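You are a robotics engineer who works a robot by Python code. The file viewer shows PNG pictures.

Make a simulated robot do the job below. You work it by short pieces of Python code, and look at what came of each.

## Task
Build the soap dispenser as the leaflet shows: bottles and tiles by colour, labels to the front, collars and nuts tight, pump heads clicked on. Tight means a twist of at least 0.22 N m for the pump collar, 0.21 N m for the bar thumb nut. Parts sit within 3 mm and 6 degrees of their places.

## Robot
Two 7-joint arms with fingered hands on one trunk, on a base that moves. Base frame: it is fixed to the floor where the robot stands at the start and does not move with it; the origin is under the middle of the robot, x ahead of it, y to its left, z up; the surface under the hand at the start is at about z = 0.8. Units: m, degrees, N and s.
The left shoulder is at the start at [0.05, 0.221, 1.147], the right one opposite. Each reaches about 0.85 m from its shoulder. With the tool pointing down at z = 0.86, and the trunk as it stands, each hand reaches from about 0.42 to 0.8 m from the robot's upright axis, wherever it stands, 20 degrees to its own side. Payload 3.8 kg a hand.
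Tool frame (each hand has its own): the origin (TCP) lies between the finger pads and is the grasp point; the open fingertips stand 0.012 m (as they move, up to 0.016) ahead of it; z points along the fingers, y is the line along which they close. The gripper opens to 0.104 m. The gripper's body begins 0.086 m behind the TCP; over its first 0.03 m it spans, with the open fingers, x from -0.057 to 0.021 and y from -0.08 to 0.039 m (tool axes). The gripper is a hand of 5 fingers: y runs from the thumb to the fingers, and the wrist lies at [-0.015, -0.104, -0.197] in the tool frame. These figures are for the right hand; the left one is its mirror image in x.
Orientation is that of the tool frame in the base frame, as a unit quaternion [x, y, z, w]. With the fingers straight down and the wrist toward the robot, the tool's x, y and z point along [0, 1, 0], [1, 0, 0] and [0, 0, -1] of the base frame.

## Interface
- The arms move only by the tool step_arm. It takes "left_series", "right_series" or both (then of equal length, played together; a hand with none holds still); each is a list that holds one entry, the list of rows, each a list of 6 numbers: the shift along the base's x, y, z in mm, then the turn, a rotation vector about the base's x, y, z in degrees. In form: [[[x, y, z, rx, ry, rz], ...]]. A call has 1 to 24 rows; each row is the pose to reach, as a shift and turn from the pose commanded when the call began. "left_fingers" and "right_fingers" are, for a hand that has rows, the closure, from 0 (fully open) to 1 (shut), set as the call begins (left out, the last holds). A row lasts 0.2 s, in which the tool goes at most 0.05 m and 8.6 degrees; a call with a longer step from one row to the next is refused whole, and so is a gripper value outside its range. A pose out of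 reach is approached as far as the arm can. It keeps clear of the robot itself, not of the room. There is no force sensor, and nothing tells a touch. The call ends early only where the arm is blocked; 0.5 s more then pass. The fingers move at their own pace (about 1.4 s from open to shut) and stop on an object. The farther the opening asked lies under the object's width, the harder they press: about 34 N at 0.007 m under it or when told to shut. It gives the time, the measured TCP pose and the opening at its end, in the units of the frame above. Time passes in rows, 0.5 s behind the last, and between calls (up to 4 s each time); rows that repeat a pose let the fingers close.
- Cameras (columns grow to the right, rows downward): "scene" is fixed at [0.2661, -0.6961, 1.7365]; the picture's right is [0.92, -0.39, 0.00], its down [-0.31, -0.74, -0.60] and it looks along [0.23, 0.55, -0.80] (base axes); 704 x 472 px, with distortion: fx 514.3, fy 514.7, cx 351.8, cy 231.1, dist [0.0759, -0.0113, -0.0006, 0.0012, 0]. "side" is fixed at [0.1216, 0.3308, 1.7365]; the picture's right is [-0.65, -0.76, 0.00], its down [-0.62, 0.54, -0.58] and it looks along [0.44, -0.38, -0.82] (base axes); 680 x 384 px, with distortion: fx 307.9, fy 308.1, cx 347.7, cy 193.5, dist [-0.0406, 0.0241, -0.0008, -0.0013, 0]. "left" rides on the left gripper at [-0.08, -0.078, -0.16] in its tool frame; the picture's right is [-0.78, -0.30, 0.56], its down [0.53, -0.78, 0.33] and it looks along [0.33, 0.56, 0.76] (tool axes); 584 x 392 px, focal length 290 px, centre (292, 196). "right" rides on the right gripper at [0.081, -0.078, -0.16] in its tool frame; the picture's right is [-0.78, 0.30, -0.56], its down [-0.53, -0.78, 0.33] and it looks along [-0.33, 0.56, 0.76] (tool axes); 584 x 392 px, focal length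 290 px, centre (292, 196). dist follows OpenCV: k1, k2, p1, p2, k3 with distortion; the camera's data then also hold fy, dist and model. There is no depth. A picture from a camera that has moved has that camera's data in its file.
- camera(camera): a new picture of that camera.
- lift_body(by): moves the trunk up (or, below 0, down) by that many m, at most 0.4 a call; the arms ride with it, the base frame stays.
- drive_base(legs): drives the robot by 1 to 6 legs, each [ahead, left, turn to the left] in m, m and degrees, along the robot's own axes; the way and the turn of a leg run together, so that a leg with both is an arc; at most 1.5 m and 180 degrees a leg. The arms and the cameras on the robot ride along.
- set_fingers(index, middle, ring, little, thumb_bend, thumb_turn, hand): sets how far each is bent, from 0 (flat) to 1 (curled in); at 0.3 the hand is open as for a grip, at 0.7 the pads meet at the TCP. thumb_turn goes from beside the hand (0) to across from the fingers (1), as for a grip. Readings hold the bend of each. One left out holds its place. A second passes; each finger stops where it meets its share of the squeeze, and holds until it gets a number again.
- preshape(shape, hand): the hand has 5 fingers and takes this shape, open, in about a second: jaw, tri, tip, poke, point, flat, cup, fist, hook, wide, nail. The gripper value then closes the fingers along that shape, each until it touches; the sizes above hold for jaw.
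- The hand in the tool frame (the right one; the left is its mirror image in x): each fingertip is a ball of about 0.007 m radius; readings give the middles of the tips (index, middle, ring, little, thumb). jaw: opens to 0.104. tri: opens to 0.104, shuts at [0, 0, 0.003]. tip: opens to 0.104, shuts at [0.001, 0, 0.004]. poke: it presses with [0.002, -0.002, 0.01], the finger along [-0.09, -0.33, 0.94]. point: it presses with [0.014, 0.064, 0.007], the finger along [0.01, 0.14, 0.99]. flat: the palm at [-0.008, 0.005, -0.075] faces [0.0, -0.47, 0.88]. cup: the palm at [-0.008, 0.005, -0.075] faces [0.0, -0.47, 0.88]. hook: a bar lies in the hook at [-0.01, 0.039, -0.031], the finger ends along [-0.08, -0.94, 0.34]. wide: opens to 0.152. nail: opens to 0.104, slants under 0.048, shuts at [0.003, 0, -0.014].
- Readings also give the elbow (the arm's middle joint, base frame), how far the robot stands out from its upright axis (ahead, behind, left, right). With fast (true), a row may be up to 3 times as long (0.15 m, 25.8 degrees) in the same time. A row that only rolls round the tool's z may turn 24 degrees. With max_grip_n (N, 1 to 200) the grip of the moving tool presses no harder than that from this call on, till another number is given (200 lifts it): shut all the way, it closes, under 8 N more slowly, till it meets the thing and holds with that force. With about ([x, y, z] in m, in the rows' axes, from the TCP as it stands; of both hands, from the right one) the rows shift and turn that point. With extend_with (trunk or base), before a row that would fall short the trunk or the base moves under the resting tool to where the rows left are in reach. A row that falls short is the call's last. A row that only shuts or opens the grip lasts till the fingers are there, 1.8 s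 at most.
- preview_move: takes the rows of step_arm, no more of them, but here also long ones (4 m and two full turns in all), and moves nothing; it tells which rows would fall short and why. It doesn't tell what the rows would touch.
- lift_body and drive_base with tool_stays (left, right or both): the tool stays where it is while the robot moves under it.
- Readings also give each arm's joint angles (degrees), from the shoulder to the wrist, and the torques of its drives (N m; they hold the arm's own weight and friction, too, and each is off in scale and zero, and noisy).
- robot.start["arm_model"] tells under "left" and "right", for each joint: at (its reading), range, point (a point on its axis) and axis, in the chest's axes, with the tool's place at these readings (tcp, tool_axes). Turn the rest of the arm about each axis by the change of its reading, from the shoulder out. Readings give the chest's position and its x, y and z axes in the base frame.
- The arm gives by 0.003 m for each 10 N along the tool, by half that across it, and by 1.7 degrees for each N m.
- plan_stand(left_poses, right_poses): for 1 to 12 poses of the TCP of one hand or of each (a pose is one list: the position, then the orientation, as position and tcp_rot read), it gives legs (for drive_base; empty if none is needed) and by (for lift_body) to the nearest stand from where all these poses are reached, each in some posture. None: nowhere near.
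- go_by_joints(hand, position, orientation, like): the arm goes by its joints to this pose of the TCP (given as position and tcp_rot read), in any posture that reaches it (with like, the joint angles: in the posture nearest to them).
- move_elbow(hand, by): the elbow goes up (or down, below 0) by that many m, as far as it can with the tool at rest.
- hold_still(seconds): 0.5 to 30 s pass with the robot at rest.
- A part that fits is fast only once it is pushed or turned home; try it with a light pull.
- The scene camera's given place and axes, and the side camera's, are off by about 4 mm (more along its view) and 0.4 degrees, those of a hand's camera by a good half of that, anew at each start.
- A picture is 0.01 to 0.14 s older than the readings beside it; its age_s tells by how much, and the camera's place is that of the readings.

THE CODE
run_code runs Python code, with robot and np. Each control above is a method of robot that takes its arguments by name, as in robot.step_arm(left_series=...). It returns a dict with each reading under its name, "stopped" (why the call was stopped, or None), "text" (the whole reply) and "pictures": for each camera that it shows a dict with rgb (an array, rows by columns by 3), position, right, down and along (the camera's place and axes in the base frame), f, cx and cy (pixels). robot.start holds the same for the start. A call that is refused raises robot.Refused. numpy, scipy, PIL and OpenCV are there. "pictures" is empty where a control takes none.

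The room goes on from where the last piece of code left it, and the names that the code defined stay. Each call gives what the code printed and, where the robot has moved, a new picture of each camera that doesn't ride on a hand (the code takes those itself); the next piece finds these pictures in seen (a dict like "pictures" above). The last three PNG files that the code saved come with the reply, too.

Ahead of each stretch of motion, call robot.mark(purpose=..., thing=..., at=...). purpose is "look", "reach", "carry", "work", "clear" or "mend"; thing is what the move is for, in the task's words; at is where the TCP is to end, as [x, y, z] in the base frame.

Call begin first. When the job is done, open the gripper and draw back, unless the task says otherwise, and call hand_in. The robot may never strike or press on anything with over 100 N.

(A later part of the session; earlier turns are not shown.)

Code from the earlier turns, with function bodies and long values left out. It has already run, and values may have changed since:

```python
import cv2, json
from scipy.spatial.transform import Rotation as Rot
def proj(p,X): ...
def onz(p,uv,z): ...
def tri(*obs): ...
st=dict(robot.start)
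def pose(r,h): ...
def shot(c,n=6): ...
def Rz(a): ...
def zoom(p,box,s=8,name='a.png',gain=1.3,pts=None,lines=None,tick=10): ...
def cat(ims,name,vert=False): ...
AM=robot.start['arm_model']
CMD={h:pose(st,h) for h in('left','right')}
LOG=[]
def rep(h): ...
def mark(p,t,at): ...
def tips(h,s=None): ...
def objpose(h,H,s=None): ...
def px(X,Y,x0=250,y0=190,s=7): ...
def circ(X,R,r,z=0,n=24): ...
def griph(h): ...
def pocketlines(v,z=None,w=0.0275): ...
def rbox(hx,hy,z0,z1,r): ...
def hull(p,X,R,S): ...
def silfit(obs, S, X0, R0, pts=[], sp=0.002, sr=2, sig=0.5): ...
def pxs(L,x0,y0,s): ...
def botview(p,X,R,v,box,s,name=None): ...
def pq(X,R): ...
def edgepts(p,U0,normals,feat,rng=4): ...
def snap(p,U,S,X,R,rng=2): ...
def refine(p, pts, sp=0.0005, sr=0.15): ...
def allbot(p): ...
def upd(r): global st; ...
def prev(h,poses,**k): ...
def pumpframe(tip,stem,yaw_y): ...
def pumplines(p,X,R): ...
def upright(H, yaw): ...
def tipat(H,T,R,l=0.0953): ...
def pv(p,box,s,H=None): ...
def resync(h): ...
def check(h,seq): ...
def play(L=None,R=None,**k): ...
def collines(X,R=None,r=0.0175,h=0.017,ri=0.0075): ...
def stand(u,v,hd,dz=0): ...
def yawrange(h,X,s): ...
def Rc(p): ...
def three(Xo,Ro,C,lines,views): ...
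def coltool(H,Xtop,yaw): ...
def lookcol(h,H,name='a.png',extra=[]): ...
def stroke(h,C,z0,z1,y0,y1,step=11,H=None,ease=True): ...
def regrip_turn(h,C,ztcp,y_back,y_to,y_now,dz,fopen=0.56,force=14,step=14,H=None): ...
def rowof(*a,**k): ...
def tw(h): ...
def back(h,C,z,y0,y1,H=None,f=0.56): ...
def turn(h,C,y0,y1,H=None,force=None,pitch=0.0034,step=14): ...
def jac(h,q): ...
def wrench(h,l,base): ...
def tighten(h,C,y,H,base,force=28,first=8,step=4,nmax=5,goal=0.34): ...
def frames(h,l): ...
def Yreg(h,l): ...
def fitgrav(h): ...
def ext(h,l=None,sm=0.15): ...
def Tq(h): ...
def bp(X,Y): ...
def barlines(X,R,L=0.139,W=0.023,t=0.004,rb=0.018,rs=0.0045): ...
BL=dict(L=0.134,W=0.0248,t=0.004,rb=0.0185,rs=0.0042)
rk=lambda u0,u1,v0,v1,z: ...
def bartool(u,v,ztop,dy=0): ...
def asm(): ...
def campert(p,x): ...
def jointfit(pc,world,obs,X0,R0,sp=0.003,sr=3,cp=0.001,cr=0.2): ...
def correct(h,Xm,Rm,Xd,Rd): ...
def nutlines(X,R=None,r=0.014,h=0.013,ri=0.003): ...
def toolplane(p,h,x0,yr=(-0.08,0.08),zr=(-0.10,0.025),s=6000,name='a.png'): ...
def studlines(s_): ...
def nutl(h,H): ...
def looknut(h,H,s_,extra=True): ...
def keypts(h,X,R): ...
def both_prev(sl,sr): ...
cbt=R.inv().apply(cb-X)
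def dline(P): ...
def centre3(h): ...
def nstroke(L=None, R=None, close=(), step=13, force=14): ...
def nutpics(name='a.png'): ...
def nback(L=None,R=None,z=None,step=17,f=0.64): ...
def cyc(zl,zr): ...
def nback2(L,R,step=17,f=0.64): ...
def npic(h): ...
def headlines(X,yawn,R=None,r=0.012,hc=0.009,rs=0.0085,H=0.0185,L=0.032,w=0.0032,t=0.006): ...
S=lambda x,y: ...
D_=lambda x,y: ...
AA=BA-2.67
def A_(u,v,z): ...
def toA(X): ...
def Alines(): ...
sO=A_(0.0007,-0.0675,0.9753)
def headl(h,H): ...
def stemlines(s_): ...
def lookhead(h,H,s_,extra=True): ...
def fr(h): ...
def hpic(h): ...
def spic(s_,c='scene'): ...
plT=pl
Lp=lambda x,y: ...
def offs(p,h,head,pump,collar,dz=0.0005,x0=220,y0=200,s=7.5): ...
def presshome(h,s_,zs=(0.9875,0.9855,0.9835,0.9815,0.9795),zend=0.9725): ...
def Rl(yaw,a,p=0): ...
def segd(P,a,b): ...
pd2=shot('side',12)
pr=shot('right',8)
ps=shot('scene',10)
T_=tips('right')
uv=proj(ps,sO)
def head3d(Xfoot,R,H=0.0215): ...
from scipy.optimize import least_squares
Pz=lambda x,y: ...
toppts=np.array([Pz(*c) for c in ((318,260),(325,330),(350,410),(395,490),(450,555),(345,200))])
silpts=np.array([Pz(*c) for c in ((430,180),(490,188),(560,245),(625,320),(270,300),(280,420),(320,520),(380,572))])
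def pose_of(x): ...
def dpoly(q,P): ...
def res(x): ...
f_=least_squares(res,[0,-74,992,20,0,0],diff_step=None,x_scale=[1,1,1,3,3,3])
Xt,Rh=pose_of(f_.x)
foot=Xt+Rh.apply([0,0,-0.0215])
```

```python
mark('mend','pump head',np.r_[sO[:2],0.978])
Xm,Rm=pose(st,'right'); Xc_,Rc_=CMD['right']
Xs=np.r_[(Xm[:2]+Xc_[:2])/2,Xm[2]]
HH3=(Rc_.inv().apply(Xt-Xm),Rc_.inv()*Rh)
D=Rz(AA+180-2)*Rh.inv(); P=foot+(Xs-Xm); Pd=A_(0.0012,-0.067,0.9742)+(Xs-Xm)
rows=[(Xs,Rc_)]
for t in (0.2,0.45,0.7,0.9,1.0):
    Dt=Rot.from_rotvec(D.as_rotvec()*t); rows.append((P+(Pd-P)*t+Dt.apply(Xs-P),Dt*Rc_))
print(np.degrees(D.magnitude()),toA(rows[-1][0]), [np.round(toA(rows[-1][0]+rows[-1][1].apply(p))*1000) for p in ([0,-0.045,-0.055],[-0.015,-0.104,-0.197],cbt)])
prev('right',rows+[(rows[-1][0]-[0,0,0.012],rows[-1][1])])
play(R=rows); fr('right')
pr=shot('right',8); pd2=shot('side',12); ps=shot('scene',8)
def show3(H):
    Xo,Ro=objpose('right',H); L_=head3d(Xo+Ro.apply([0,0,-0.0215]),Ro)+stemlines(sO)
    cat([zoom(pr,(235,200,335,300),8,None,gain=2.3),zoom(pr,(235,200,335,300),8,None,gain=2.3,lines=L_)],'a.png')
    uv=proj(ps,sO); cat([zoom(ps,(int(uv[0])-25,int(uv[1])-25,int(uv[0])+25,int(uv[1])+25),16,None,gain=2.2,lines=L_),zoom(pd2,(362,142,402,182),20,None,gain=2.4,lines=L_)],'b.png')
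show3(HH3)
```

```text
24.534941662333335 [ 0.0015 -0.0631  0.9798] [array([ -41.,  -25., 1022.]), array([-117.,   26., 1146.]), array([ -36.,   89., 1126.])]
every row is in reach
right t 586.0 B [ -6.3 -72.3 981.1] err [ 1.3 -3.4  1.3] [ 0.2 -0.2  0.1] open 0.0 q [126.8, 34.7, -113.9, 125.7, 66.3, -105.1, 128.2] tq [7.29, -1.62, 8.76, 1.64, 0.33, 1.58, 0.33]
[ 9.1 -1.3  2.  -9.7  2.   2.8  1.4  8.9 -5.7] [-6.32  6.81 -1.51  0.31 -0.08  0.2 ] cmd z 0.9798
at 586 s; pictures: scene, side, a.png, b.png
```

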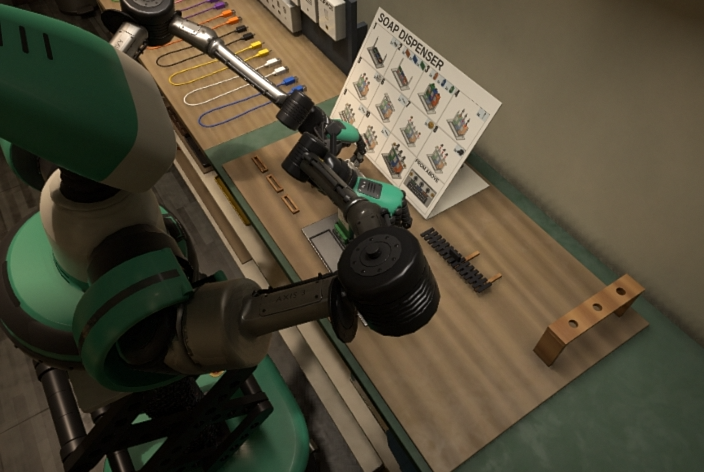

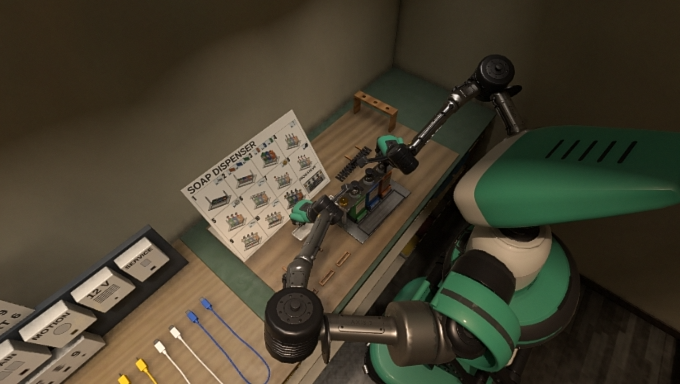

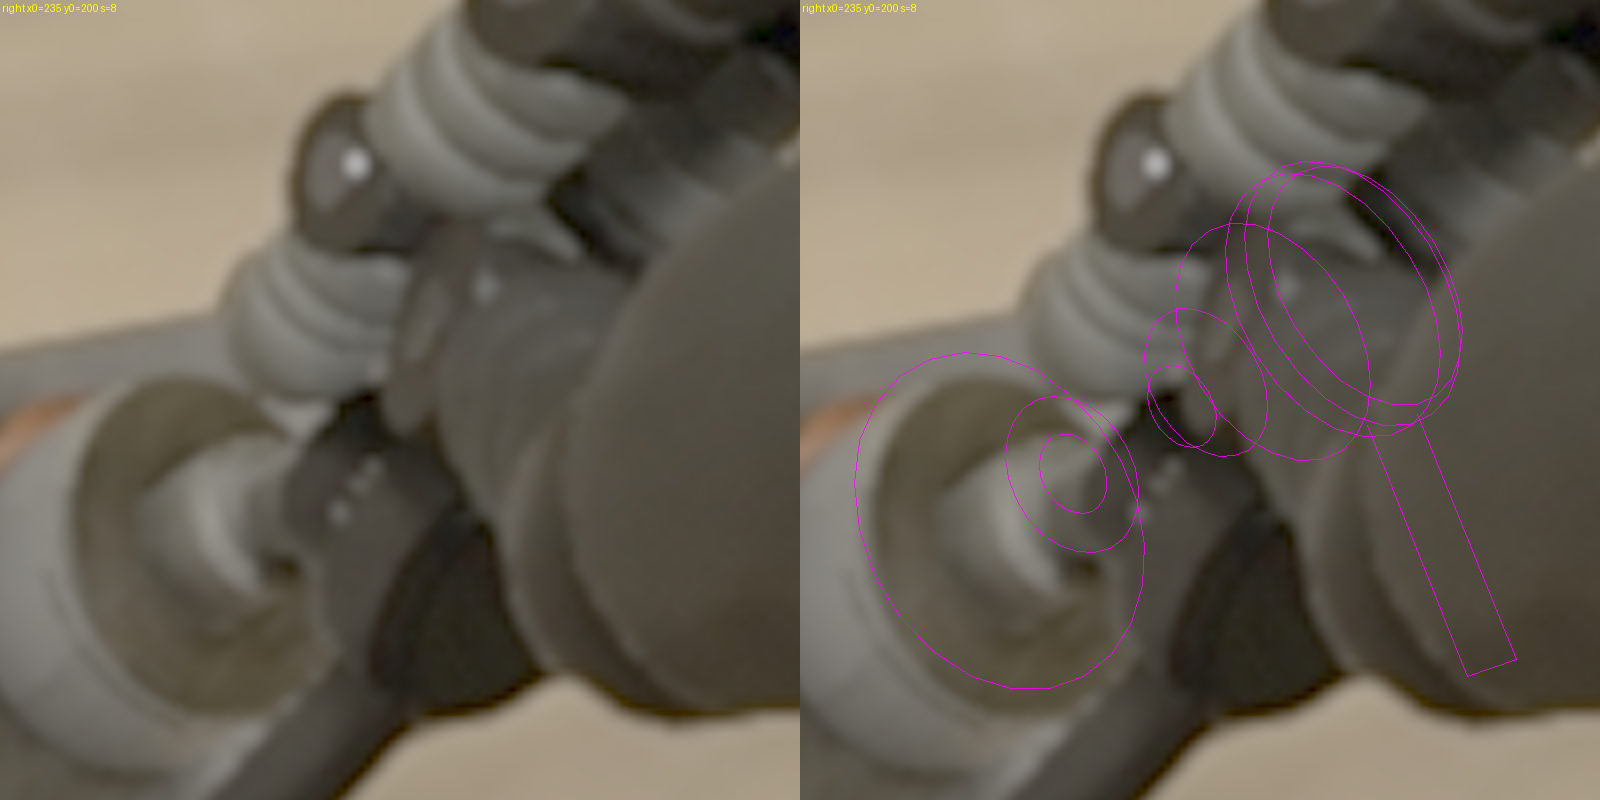

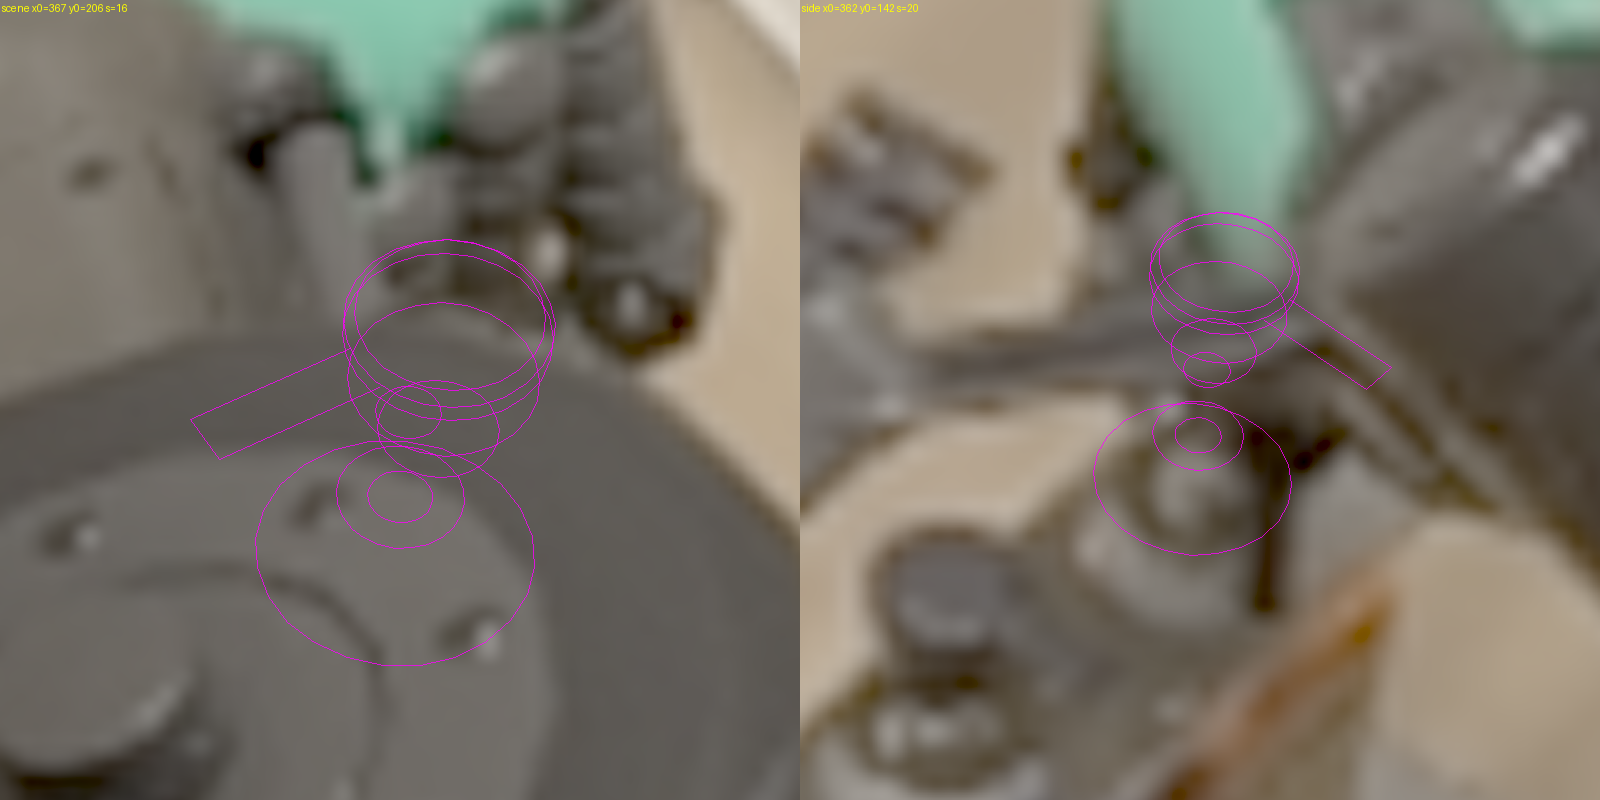

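```python
T_=tips('right'); print(np.round([toA(t)*1000 for t in T_],1))
zoom(pr,(190,190,360,360),6.5,'a.png',gain=2.2,lines=stemlines(sO)+barlines(A_(0,0,0.932),Rz(AA+90),**BL),pts=T_[[0,1,4]])
zoom(pd2,(350,135,410,195),18,'b.png',gain=2.2,pts=T_[[0,1,4]])
pl=shot('left',4); zoom(pl,(0,0,584,392),2,'c.png',gain=1.5)
```

```text
[[   7.6  -59.3  978.6]
 [  -2.1  -75.7  979.1]
 [ -28.   -71.3 1044.4]
 [ -38.4  -78.5 1049.7]
 [   8.8  -70.2  988.7]]
at 586 s; pictures: a.png, b.png, c.png
```

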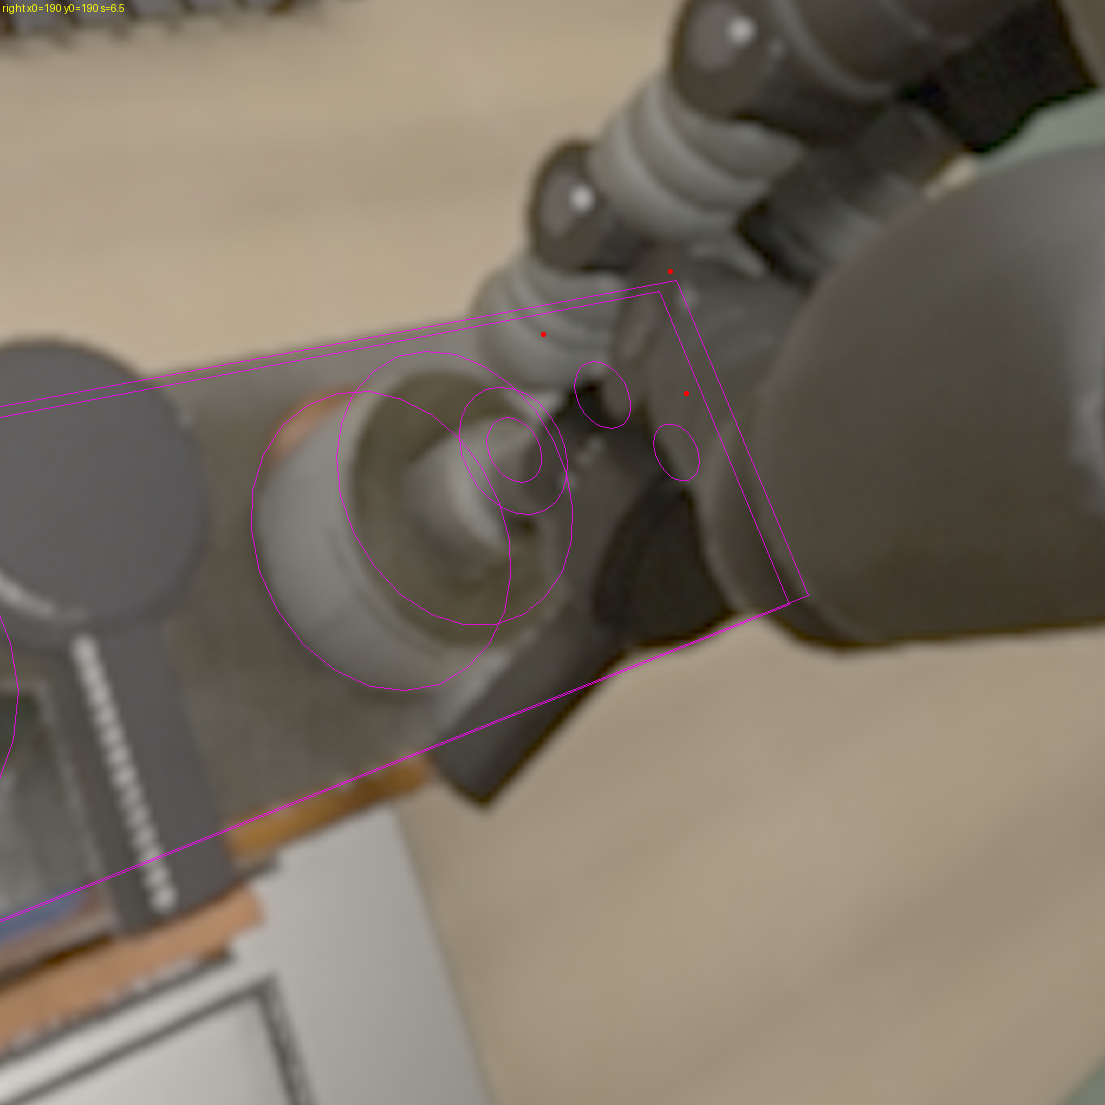

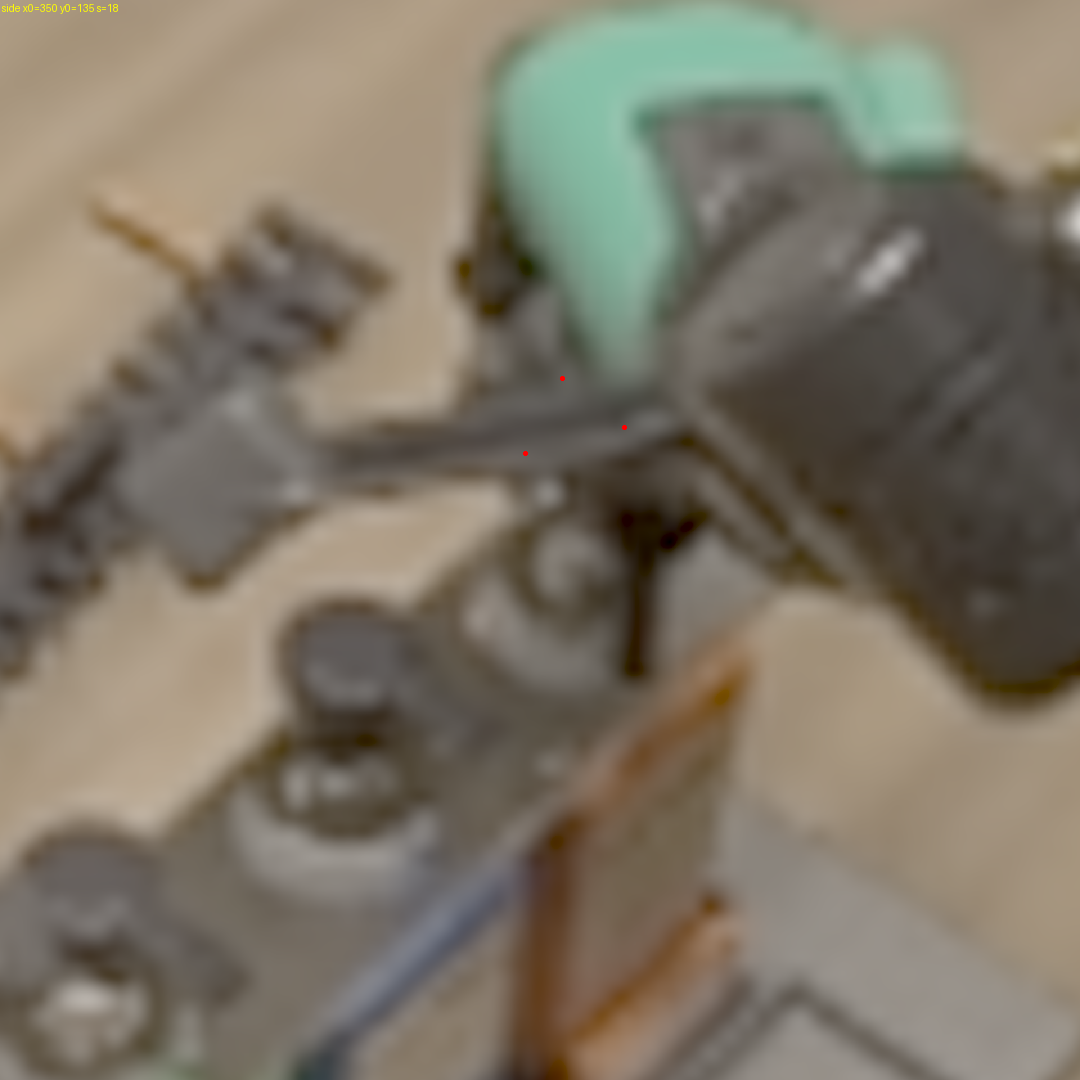

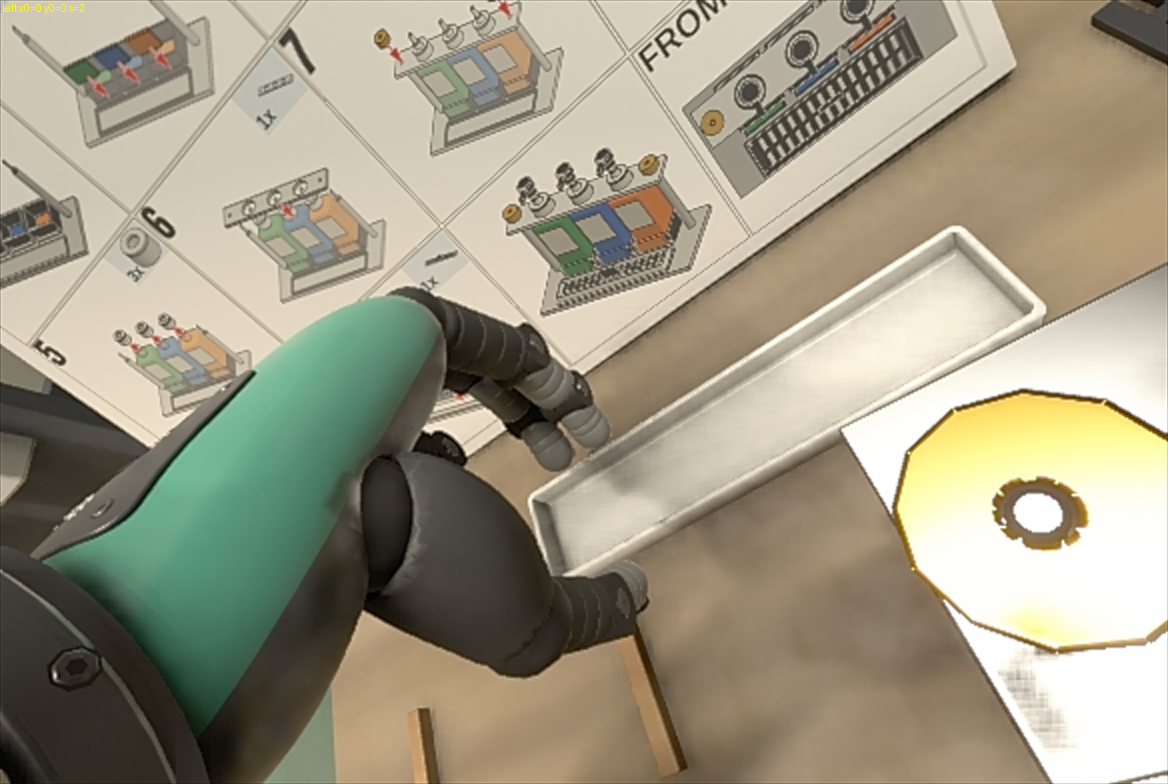

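```python
Ph=lambda x,y:px(x,y,190,190,6.5); Ps=lambda x,y:px(x,y,350,135,18)
for nm,a,b in (('tip',Ph(460,783),Ps(635,675)),('root',Ph(595,635),Ps(640,550)),('cap',Ph(680,570),Ps(665,510))):
    X,e=tri((pr,a),(pd2,b)); print(nm,np.round(toA(X)*1000,1),e)
print('pump top by cam',np.round(toA(onz(pr,Ph(497,478),0.959))*1000,1),'collar',np.round(toA(onz(pr,Ph(465,510),0.948))*1000,1))
zoom(pr,(250,235,330,320),13,'a.png',gain=3.0)
ps=shot('scene',8); zoom(ps,(330,180,450,300),8,'b.png',gain=2)
```

```text
tip [-29.9 -46.1 958. ] [array([ 0.1, -0.1]), array([-0.,  0.])]
root [-21.9 -54.5 977. ] [array([ 1.7, -1.6]), array([-0.1,  0.4])]
cap [-19.4 -65.4 978.5] [array([ 0.1, -0.1]), array([-0.,  0.])]
pump top by cam [ -1.8 -63.6 959. ] collar [ -2.4 -66.9 948. ]
at 586 s; pictures: a.png, b.png
```

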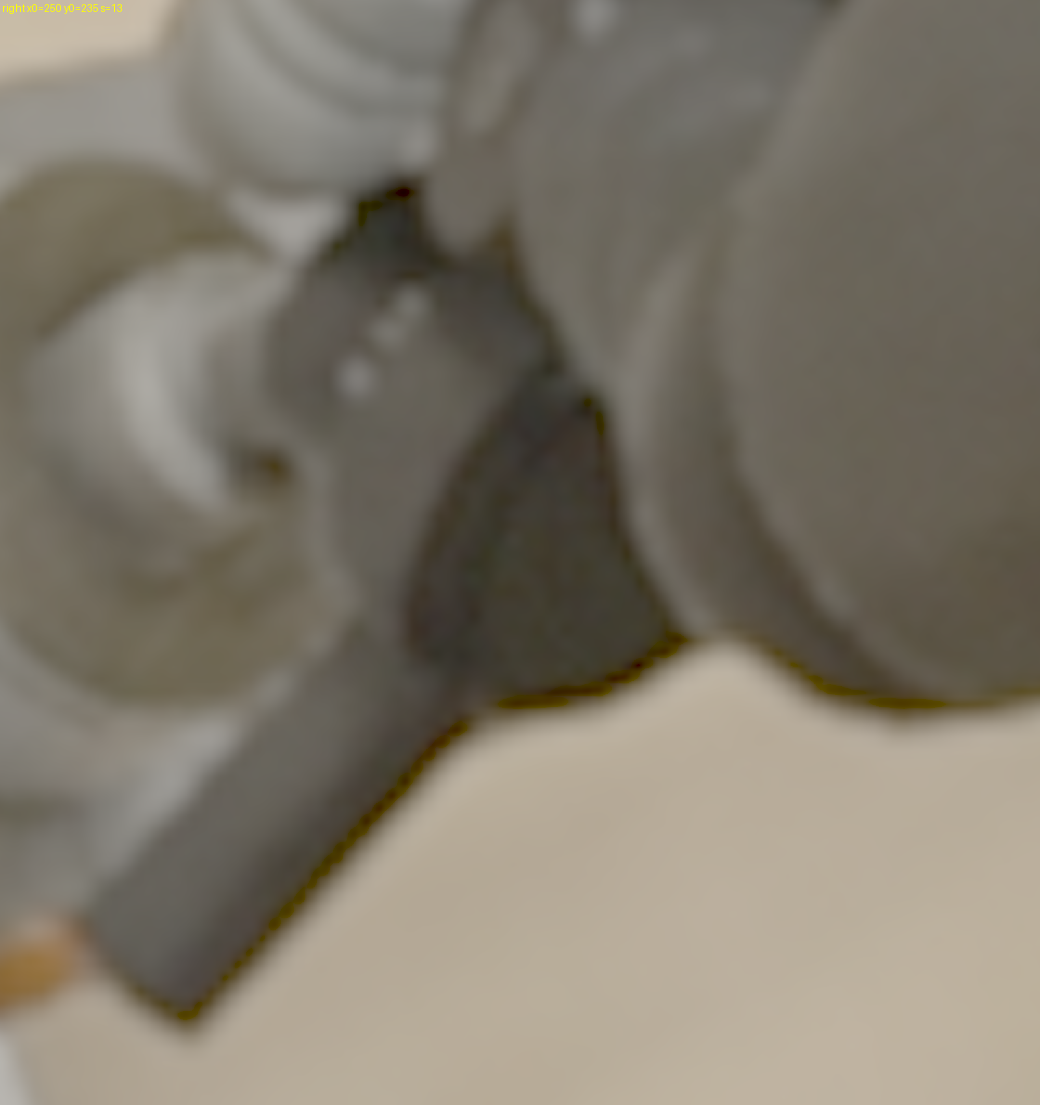

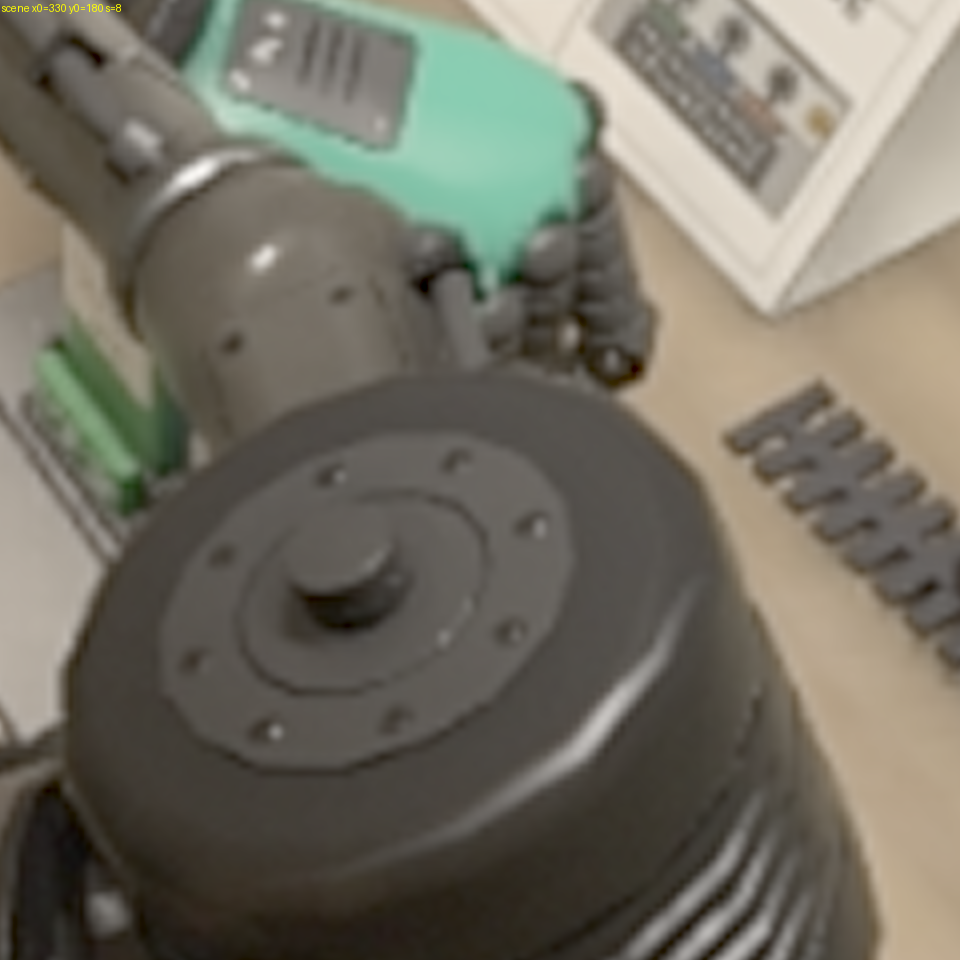

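```python
Pz=lambda x,y:px(x,y,250,235,13)
obs=[(0.0105,0,[(520,460),(480,560),(600,400)]),(0.012,-0.0015,[(560,700),(620,685),(690,635)]),(0.012,-0.004,[(450,480),(410,600),(530,385)]),(0.0105,-0.012,[(415,300),(355,375),(325,500)]),(0.0075,-0.0215,[(330,250),(270,340),(400,190)])]
def pose2(x): return A_(*(x[:3]/1000)),Rot.from_rotvec(x[3:6])
def res2(x):
    Xt,R=pose2(x); r=[]
    for rr,z,P in obs:
        c=proj(pr,np.array(circ(Xt,R,rr,z,72))); r+=[dpoly(Pz(*q),c)/1.0 for q in P]
    tip=Xt+R.apply([0.032,0,-0.005]); root=Xt+R.apply([0.013,0,-0.005])
    r+=list((proj(pr,tip)-Pz(137,975))/0.8)+list((proj(pd2,tip)-Ps(635,675))/0.4)+list((proj(pr,root)-Pz(412,670))/1.5)
    r+=[(proj(pd2,root)-Ps(640,570))[0]/0.4]
    return r
zax=Rz(AA).apply([-0.9,-0.1,0.42]); xax=Rz(AA).apply([-0.3,0.55,-0.75]); xax-=zax*(xax@zax)/(zax@zax); zax/=np.linalg.norm(zax); xax/=np.linalg.norm(xax)
R0_=Rot.from_matrix(np.c_[xax,np.cross(zax,xax),zax])
f_=least_squares(res2,np.r_[-19,-65,978,R0_.as_rotvec()],x_scale=[1,1,1,.05,.05,.05]); print(f_.x.round(2),f_.cost)
Xt,Rh=pose2(f_.x); foot=Xt+Rh.apply([0,0,-0.0215]); print('foot',toA(foot)*1000,'tip',toA(Xt+Rh.apply([0.032,0,-0.005]))*1000); print((Rz(-AA)*Rh).as_matrix().round(2))
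cat([zoom(pr,(250,235,330,320),10,None,gain=2.8,lines=head3d(foot,Rh)),zoom(pd2,(365,145,405,187),20,None,gain=2.4,lines=head3d(foot,Rh))],'a.png')
```

```text
[-19.88 -65.26 982.83  -1.13  -0.38   2.31] 5.954687277587501
foot [ -2.9538 -67.1331 969.7034] tip [-29.6447 -45.3652 959.2149]
[[-0.43 -0.44 -0.79]
 [ 0.64 -0.77  0.09]
 [-0.64 -0.46  0.61]]
at 586 s; pictures: a.png
```

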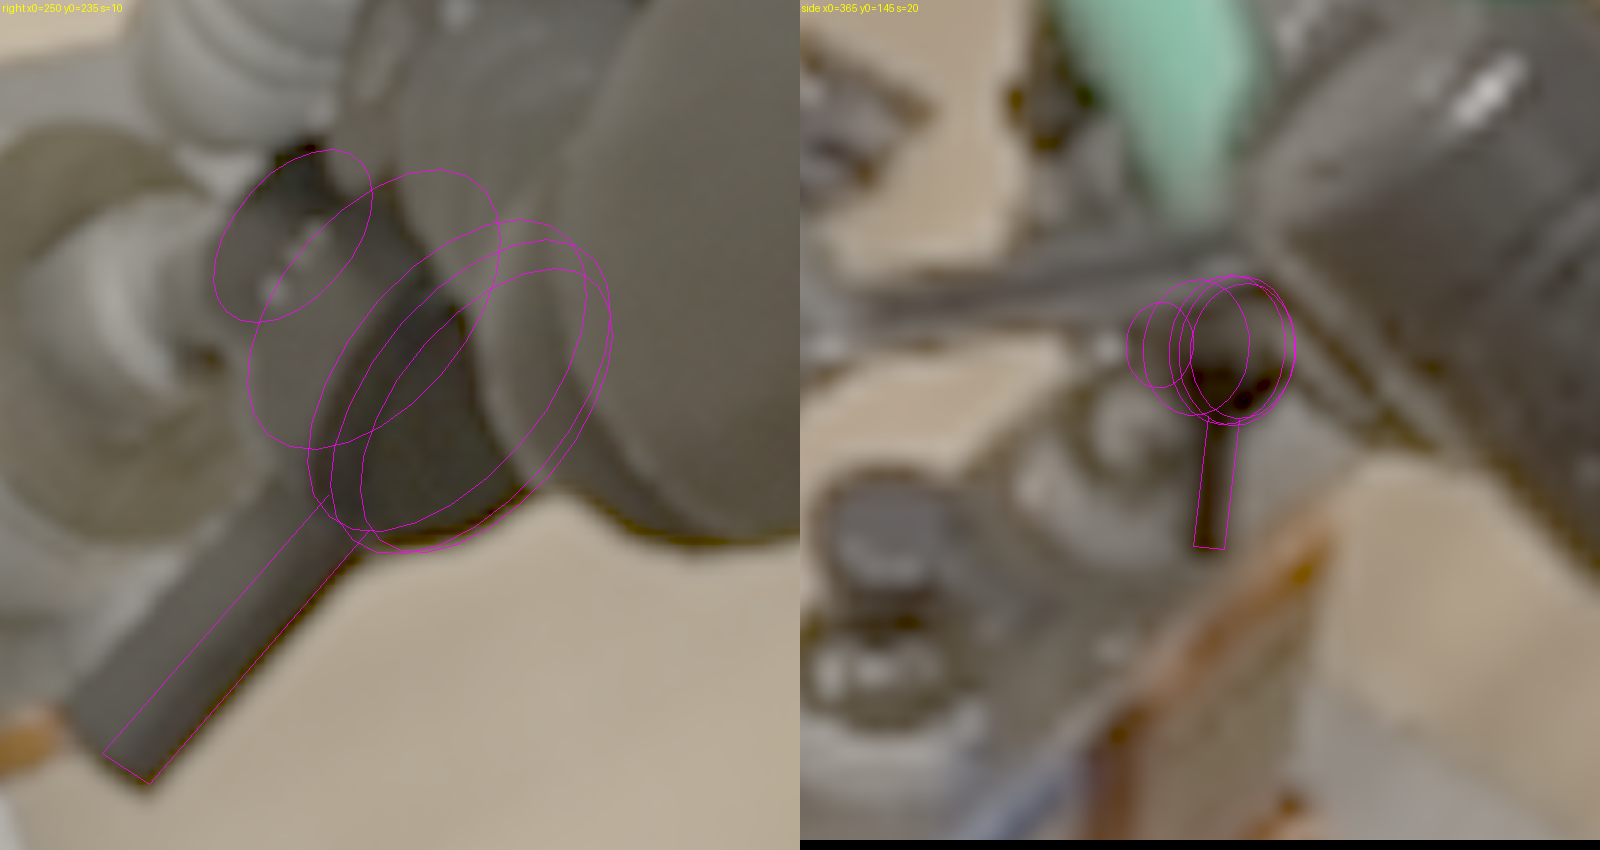

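```python
P4={c:shot(c,5) for c in ('scene','side','left','right')}
L_=head3d(foot,Rh)
ims=[]
for c,sc in (('scene',8),('side',12)):
    q=P4[c]; uv=proj(q,Xt); hw=int(400/sc)
    ims.append(zoom(q,(int(uv[0])-hw,int(uv[1])-hw,int(uv[0])+hw,int(uv[1])+hw),sc,None,gain=1.5,lines=L_))
cat(ims,'a.png')
cat([zoom(P4['right'],(190,160,350,320),5,None,gain=1.7,lines=L_),zoom(P4['right'],(190,160,350,320),5,None,gain=1.7)],'b.png')
cat([zoom(P4['scene'],(0,0,704,472),1.3,None,gain=1.3),zoom(P4['side'],(150,0,600,384),1.6,None,gain=1.3)],'c.png')
rep('right');rep('left');print(ext('right')[0])
print(st.keys())
```

```text
right t 586.0 B [ -6.3 -72.3 981.1] err [ 1.3 -3.4  1.3] [ 0.2 -0.2  0.1] open 0.0 q [126.8, 34.7, -113.9, 125.7, 66.3, -105.1, 128.2] tq [7.29, -1.62, 8.76, 1.64, 0.33, 1.58, 0.33]
left t 586.0 B [ 67.6 206.5 870.2] err [ 0.1 -0.6 -0.7] [ 0.2  0.  -0. ] open 0.0395 q [116.2, 43.7, -121.2, 112.7, 54.7, -57.1, 83.1] tq [16.11, -0.31, 7.44, -1.62, -0.5, 0.14, 0.02]
[-6.32  6.81 -1.51  0.31 -0.08  0.2 ]
dict_keys(['stopped', 't', 'left_position', 'left_tcp_rot', 'left_opening', 'left_shape', 'left_bend', 'left_fingertips', 'left_joint angles', 'left_joint torques', 'left_elbow', 'right_position', 'right_tcp_rot', 'right_opening', 'right_shape', 'right_bend', 'right_fingertips', 'right_joint angles', 'right_joint torques', 'right_elbow', 'trunk travel left (down, up)', 'robot x, y, heading', 'stands out', 'chest position', 'chest axes', "left joints allow a turn about the tool's z of", "right joints allow a turn about the tool's z of", 'short'])
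at 586 s; pictures: a.png, b.png, c.png
```

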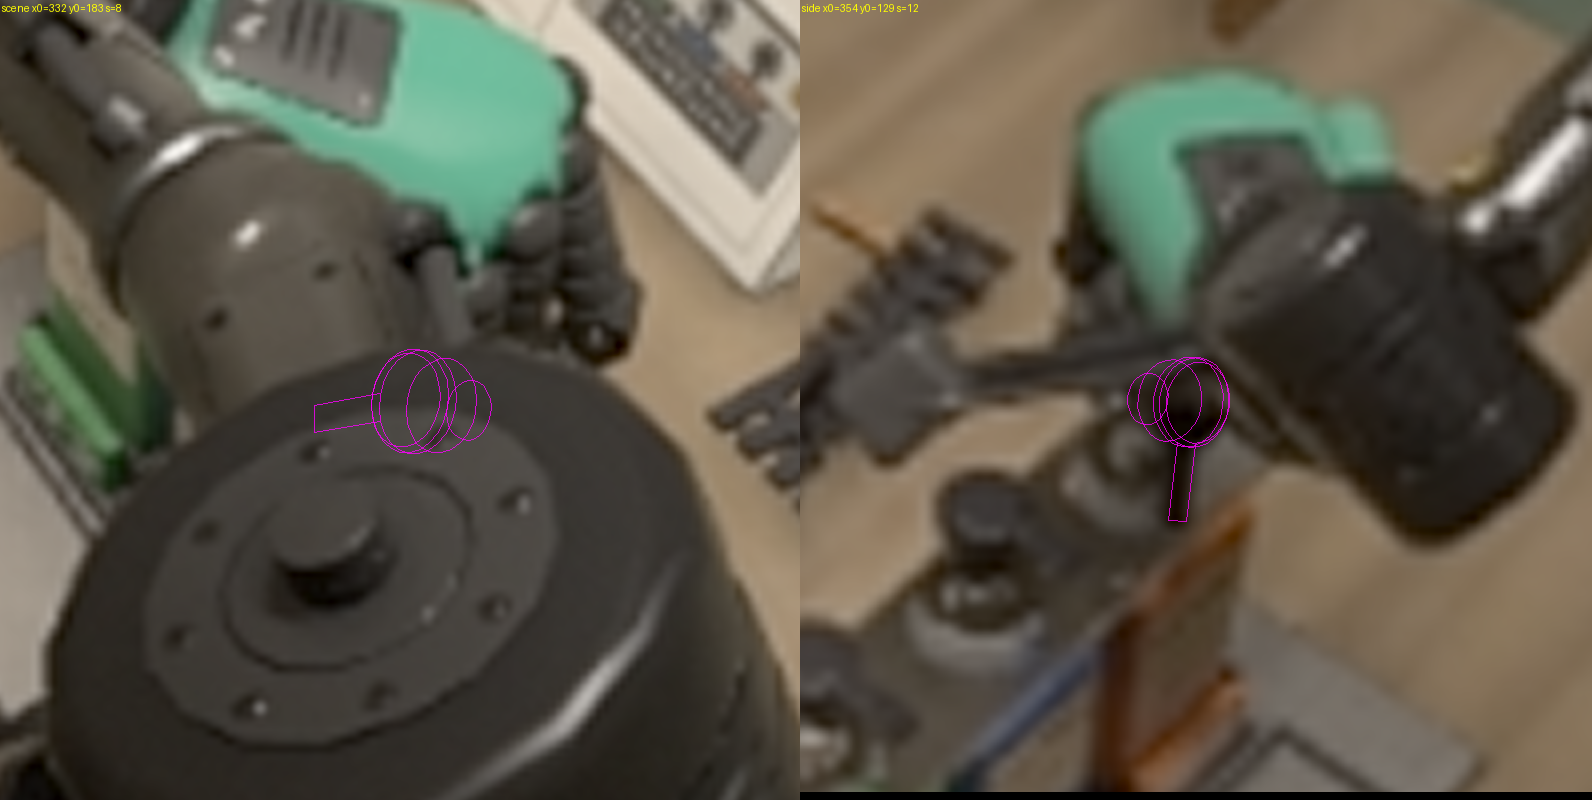

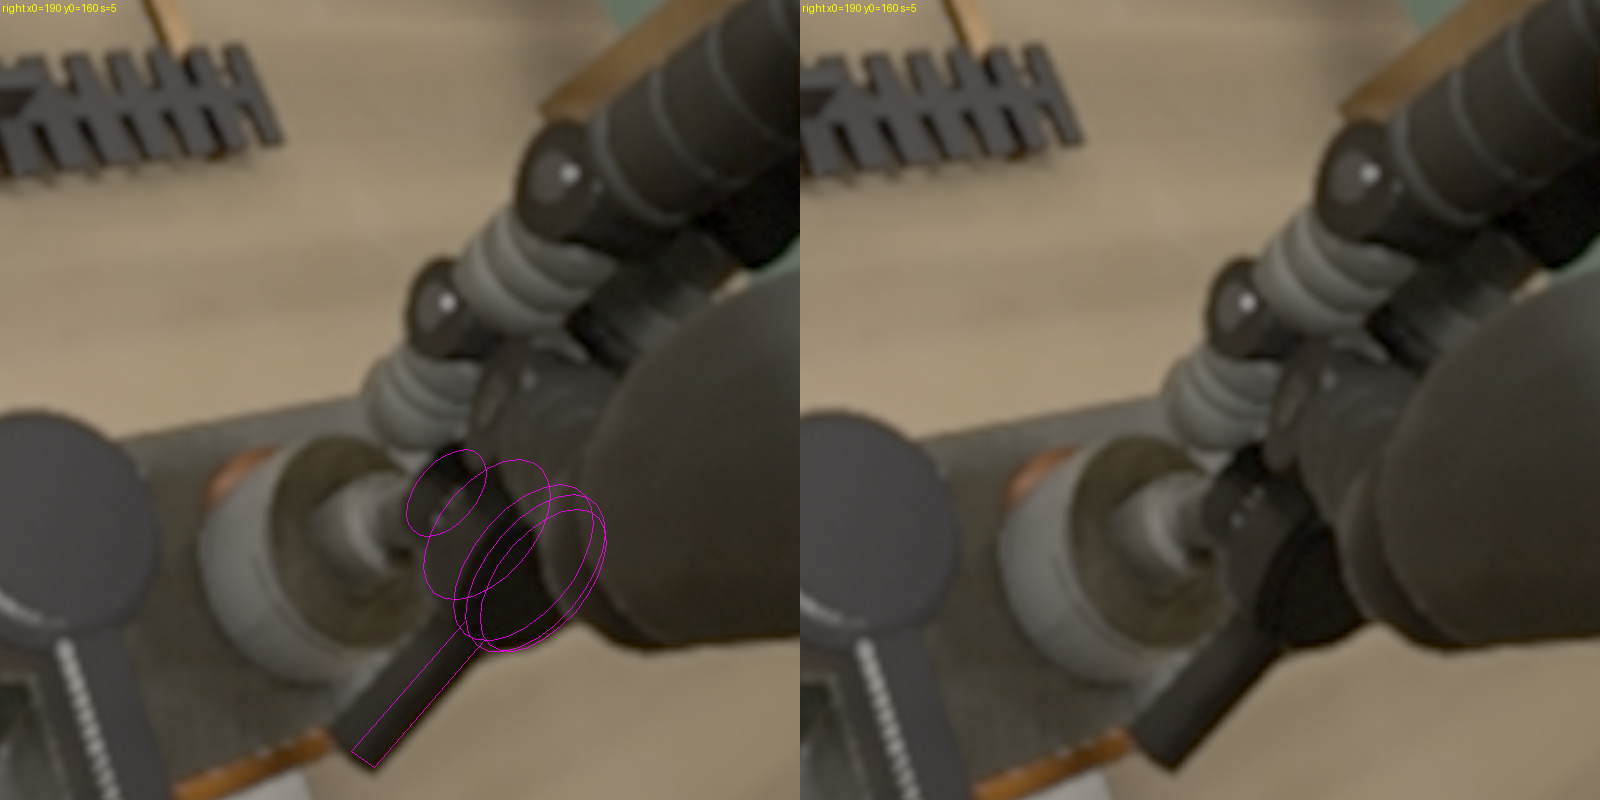

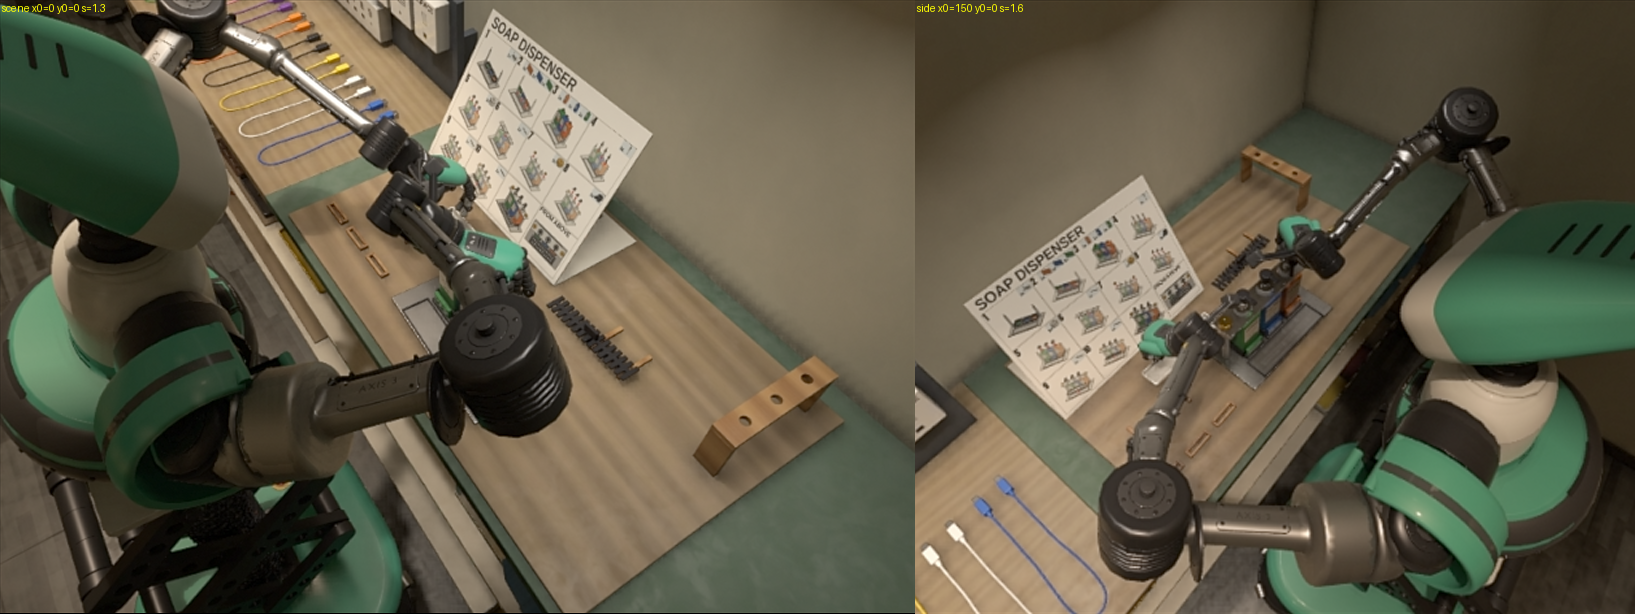

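```python
RA=Rz(AA)
print('A origin',A_(0,0,0), 'toA test',toA(Xt))
print('R tips tool',np.round(np.array(st['right_fingertips'])*1000,1),st['right_bend'])
print('L tips tool',np.round(np.array(st['left_fingertips'])*1000,1),st['left_bend'])
print(AM['left']['range'])
# earlier logs with the tip shape
seenk=0
for l in LOG:
    for h in ('left','right'):
        if l.get(h+'_shape')=='tip' and seenk<12:
            print(h,round(l['t']),l[h+'_opening'],np.round(np.array(l[h+'_fingertips'])*1000).tolist()); seenk+=1
import collections
print(collections.Counter((h,l.get(h+'_shape')) for l in LOG for h in ('left','right')))
zoom(P4['right'],(0,0,584,392),2.4,'a.png',gain=1.6)
zoom(P4['left'],(0,0,584,392),2.4,'b.png',gain=1.6)
```

```text
A origin [ 0.5466 -0.1215  0.    ] toA test [-0.0199 -0.0653  0.9828]
R tips tool [[  9.1  -1.3   2. ]
 [ -9.7   2.    2.8]
 [-24.9  -4.2 -65.7]
 [-37.2  -6.  -71.3]
 [  1.4   8.9  -5.7]] [0.72, 0.71, 1.0, 1.0, 0.76, 1.0]
L tips tool [[ -8.   27.    4.2]
 [  9.   27.4   4. ]
 [ 25.4  -7.1 -55.1]
 [ 36.4  -8.5 -61.9]
 [  0.  -28.1   2.4]] [0.55, 0.55, 0.95, 0.96, 0.55, 1.0]
[[-66.0, 170.0], [-23.0, 147.0], [-147.0, 147.0], [2.0, 144.0], [-164.0, 164.0], [-115.0, 115.0], [-172.0, 172.0]]
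left 1 0.1033 [[0.0, 58.0, 3.0], [9.0, -4.0, -42.0], [25.0, -8.0, -50.0], [36.0, -10.0, -55.0], [0.0, -58.0, 2.0]]
left 4 0.0664 [[-0.0, 40.0, 4.0], [9.0, -4.0, -47.0], [24.0, -7.0, -55.0], [36.0, -9.0, -61.0], [0.0, -42.0, 3.0]]
left 5 0.0607 [[-0.0, 39.0, 4.0], [9.0, -4.0, -47.0], [24.0, -7.0, -55.0], [37.0, -8.0, -61.0], [-1.0, -39.0, 2.0]]
left 6 0.0607 [[-0.0, 39.0, 4.0], [9.0, -4.0, -47.0], [24.0, -7.0, -55.0], [37.0, -8.0, -61.0], [-1.0, -39.0, 2.0]]
left 7 0.0424 [[-0.0, 27.0, 4.0], [8.0, -4.0, -52.0], [25.0, -7.0, -60.0], [36.0, -8.0, -66.0], [-0.0, -31.0, 3.0]]
left 10 0.0411 [[-0.0, 27.0, 4.0], [8.0, -3.0, -59.0], [25.0, -4.0, -65.0], [37.0, -5.0, -71.0], [-0.0, -31.0, 3.0]]
left 11 0.0412 [[-0.0, 27.0, 4.0], [8.0, -3.0, -59.0], [25.0, -4.0, -65.0], [37.0, -5.0, -71.0], [-0.0, -31.0, 3.0]]
left 12 0.0411 [[-0.0, 27.0, 4.0], [8.0, -3.0, -59.0], [25.0, -4.0, -65.0], [37.0, -5.0, -71.0], [-0.0, -31.0, 3.0]]
left 13 0.0607 [[-0.0, 38.0, 3.0], [9.0, -4.0, -48.0], [24.0, -7.0, -57.0], [37.0, -8.0, -64.0], [0.0, -38.0, 3.0]]
left 14 0.0618 [[0.0, 37.0, 4.0], [9.0, -4.0, -46.0], [25.0, -7.0, -56.0], [36.0, -9.0, -62.0], [-1.0, -38.0, 3.0]]
left 16 0.0615 [[0.0, 37.0, 4.0], [9.0, -4.0, -46.0], [25.0, -7.0, -56.0], [36.0, -9.0, -62.0], [-1.0, -38.0, 3.0]]
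left 16 0.0615 [[0.0, 37.0, 4.0], [9.0, -4.0, -46.0], [25.0, -7.0, -56.0], [36.0, -9.0, -62.0], [-1.0, -38.0, 3.0]]
Counter({('left', 'tri'): 224, ('right', 'tri'): 158, ('right', 'tip'): 70, ('left', 'tip'): 43, ('right', 'jaw'): 28, ('right', 'fingers'): 25, ('left', 'fingers'): 21, ('right', 'nail'): 13, ('left', 'jaw'): 6})
at 586 s; pictures: a.png, b.png
```

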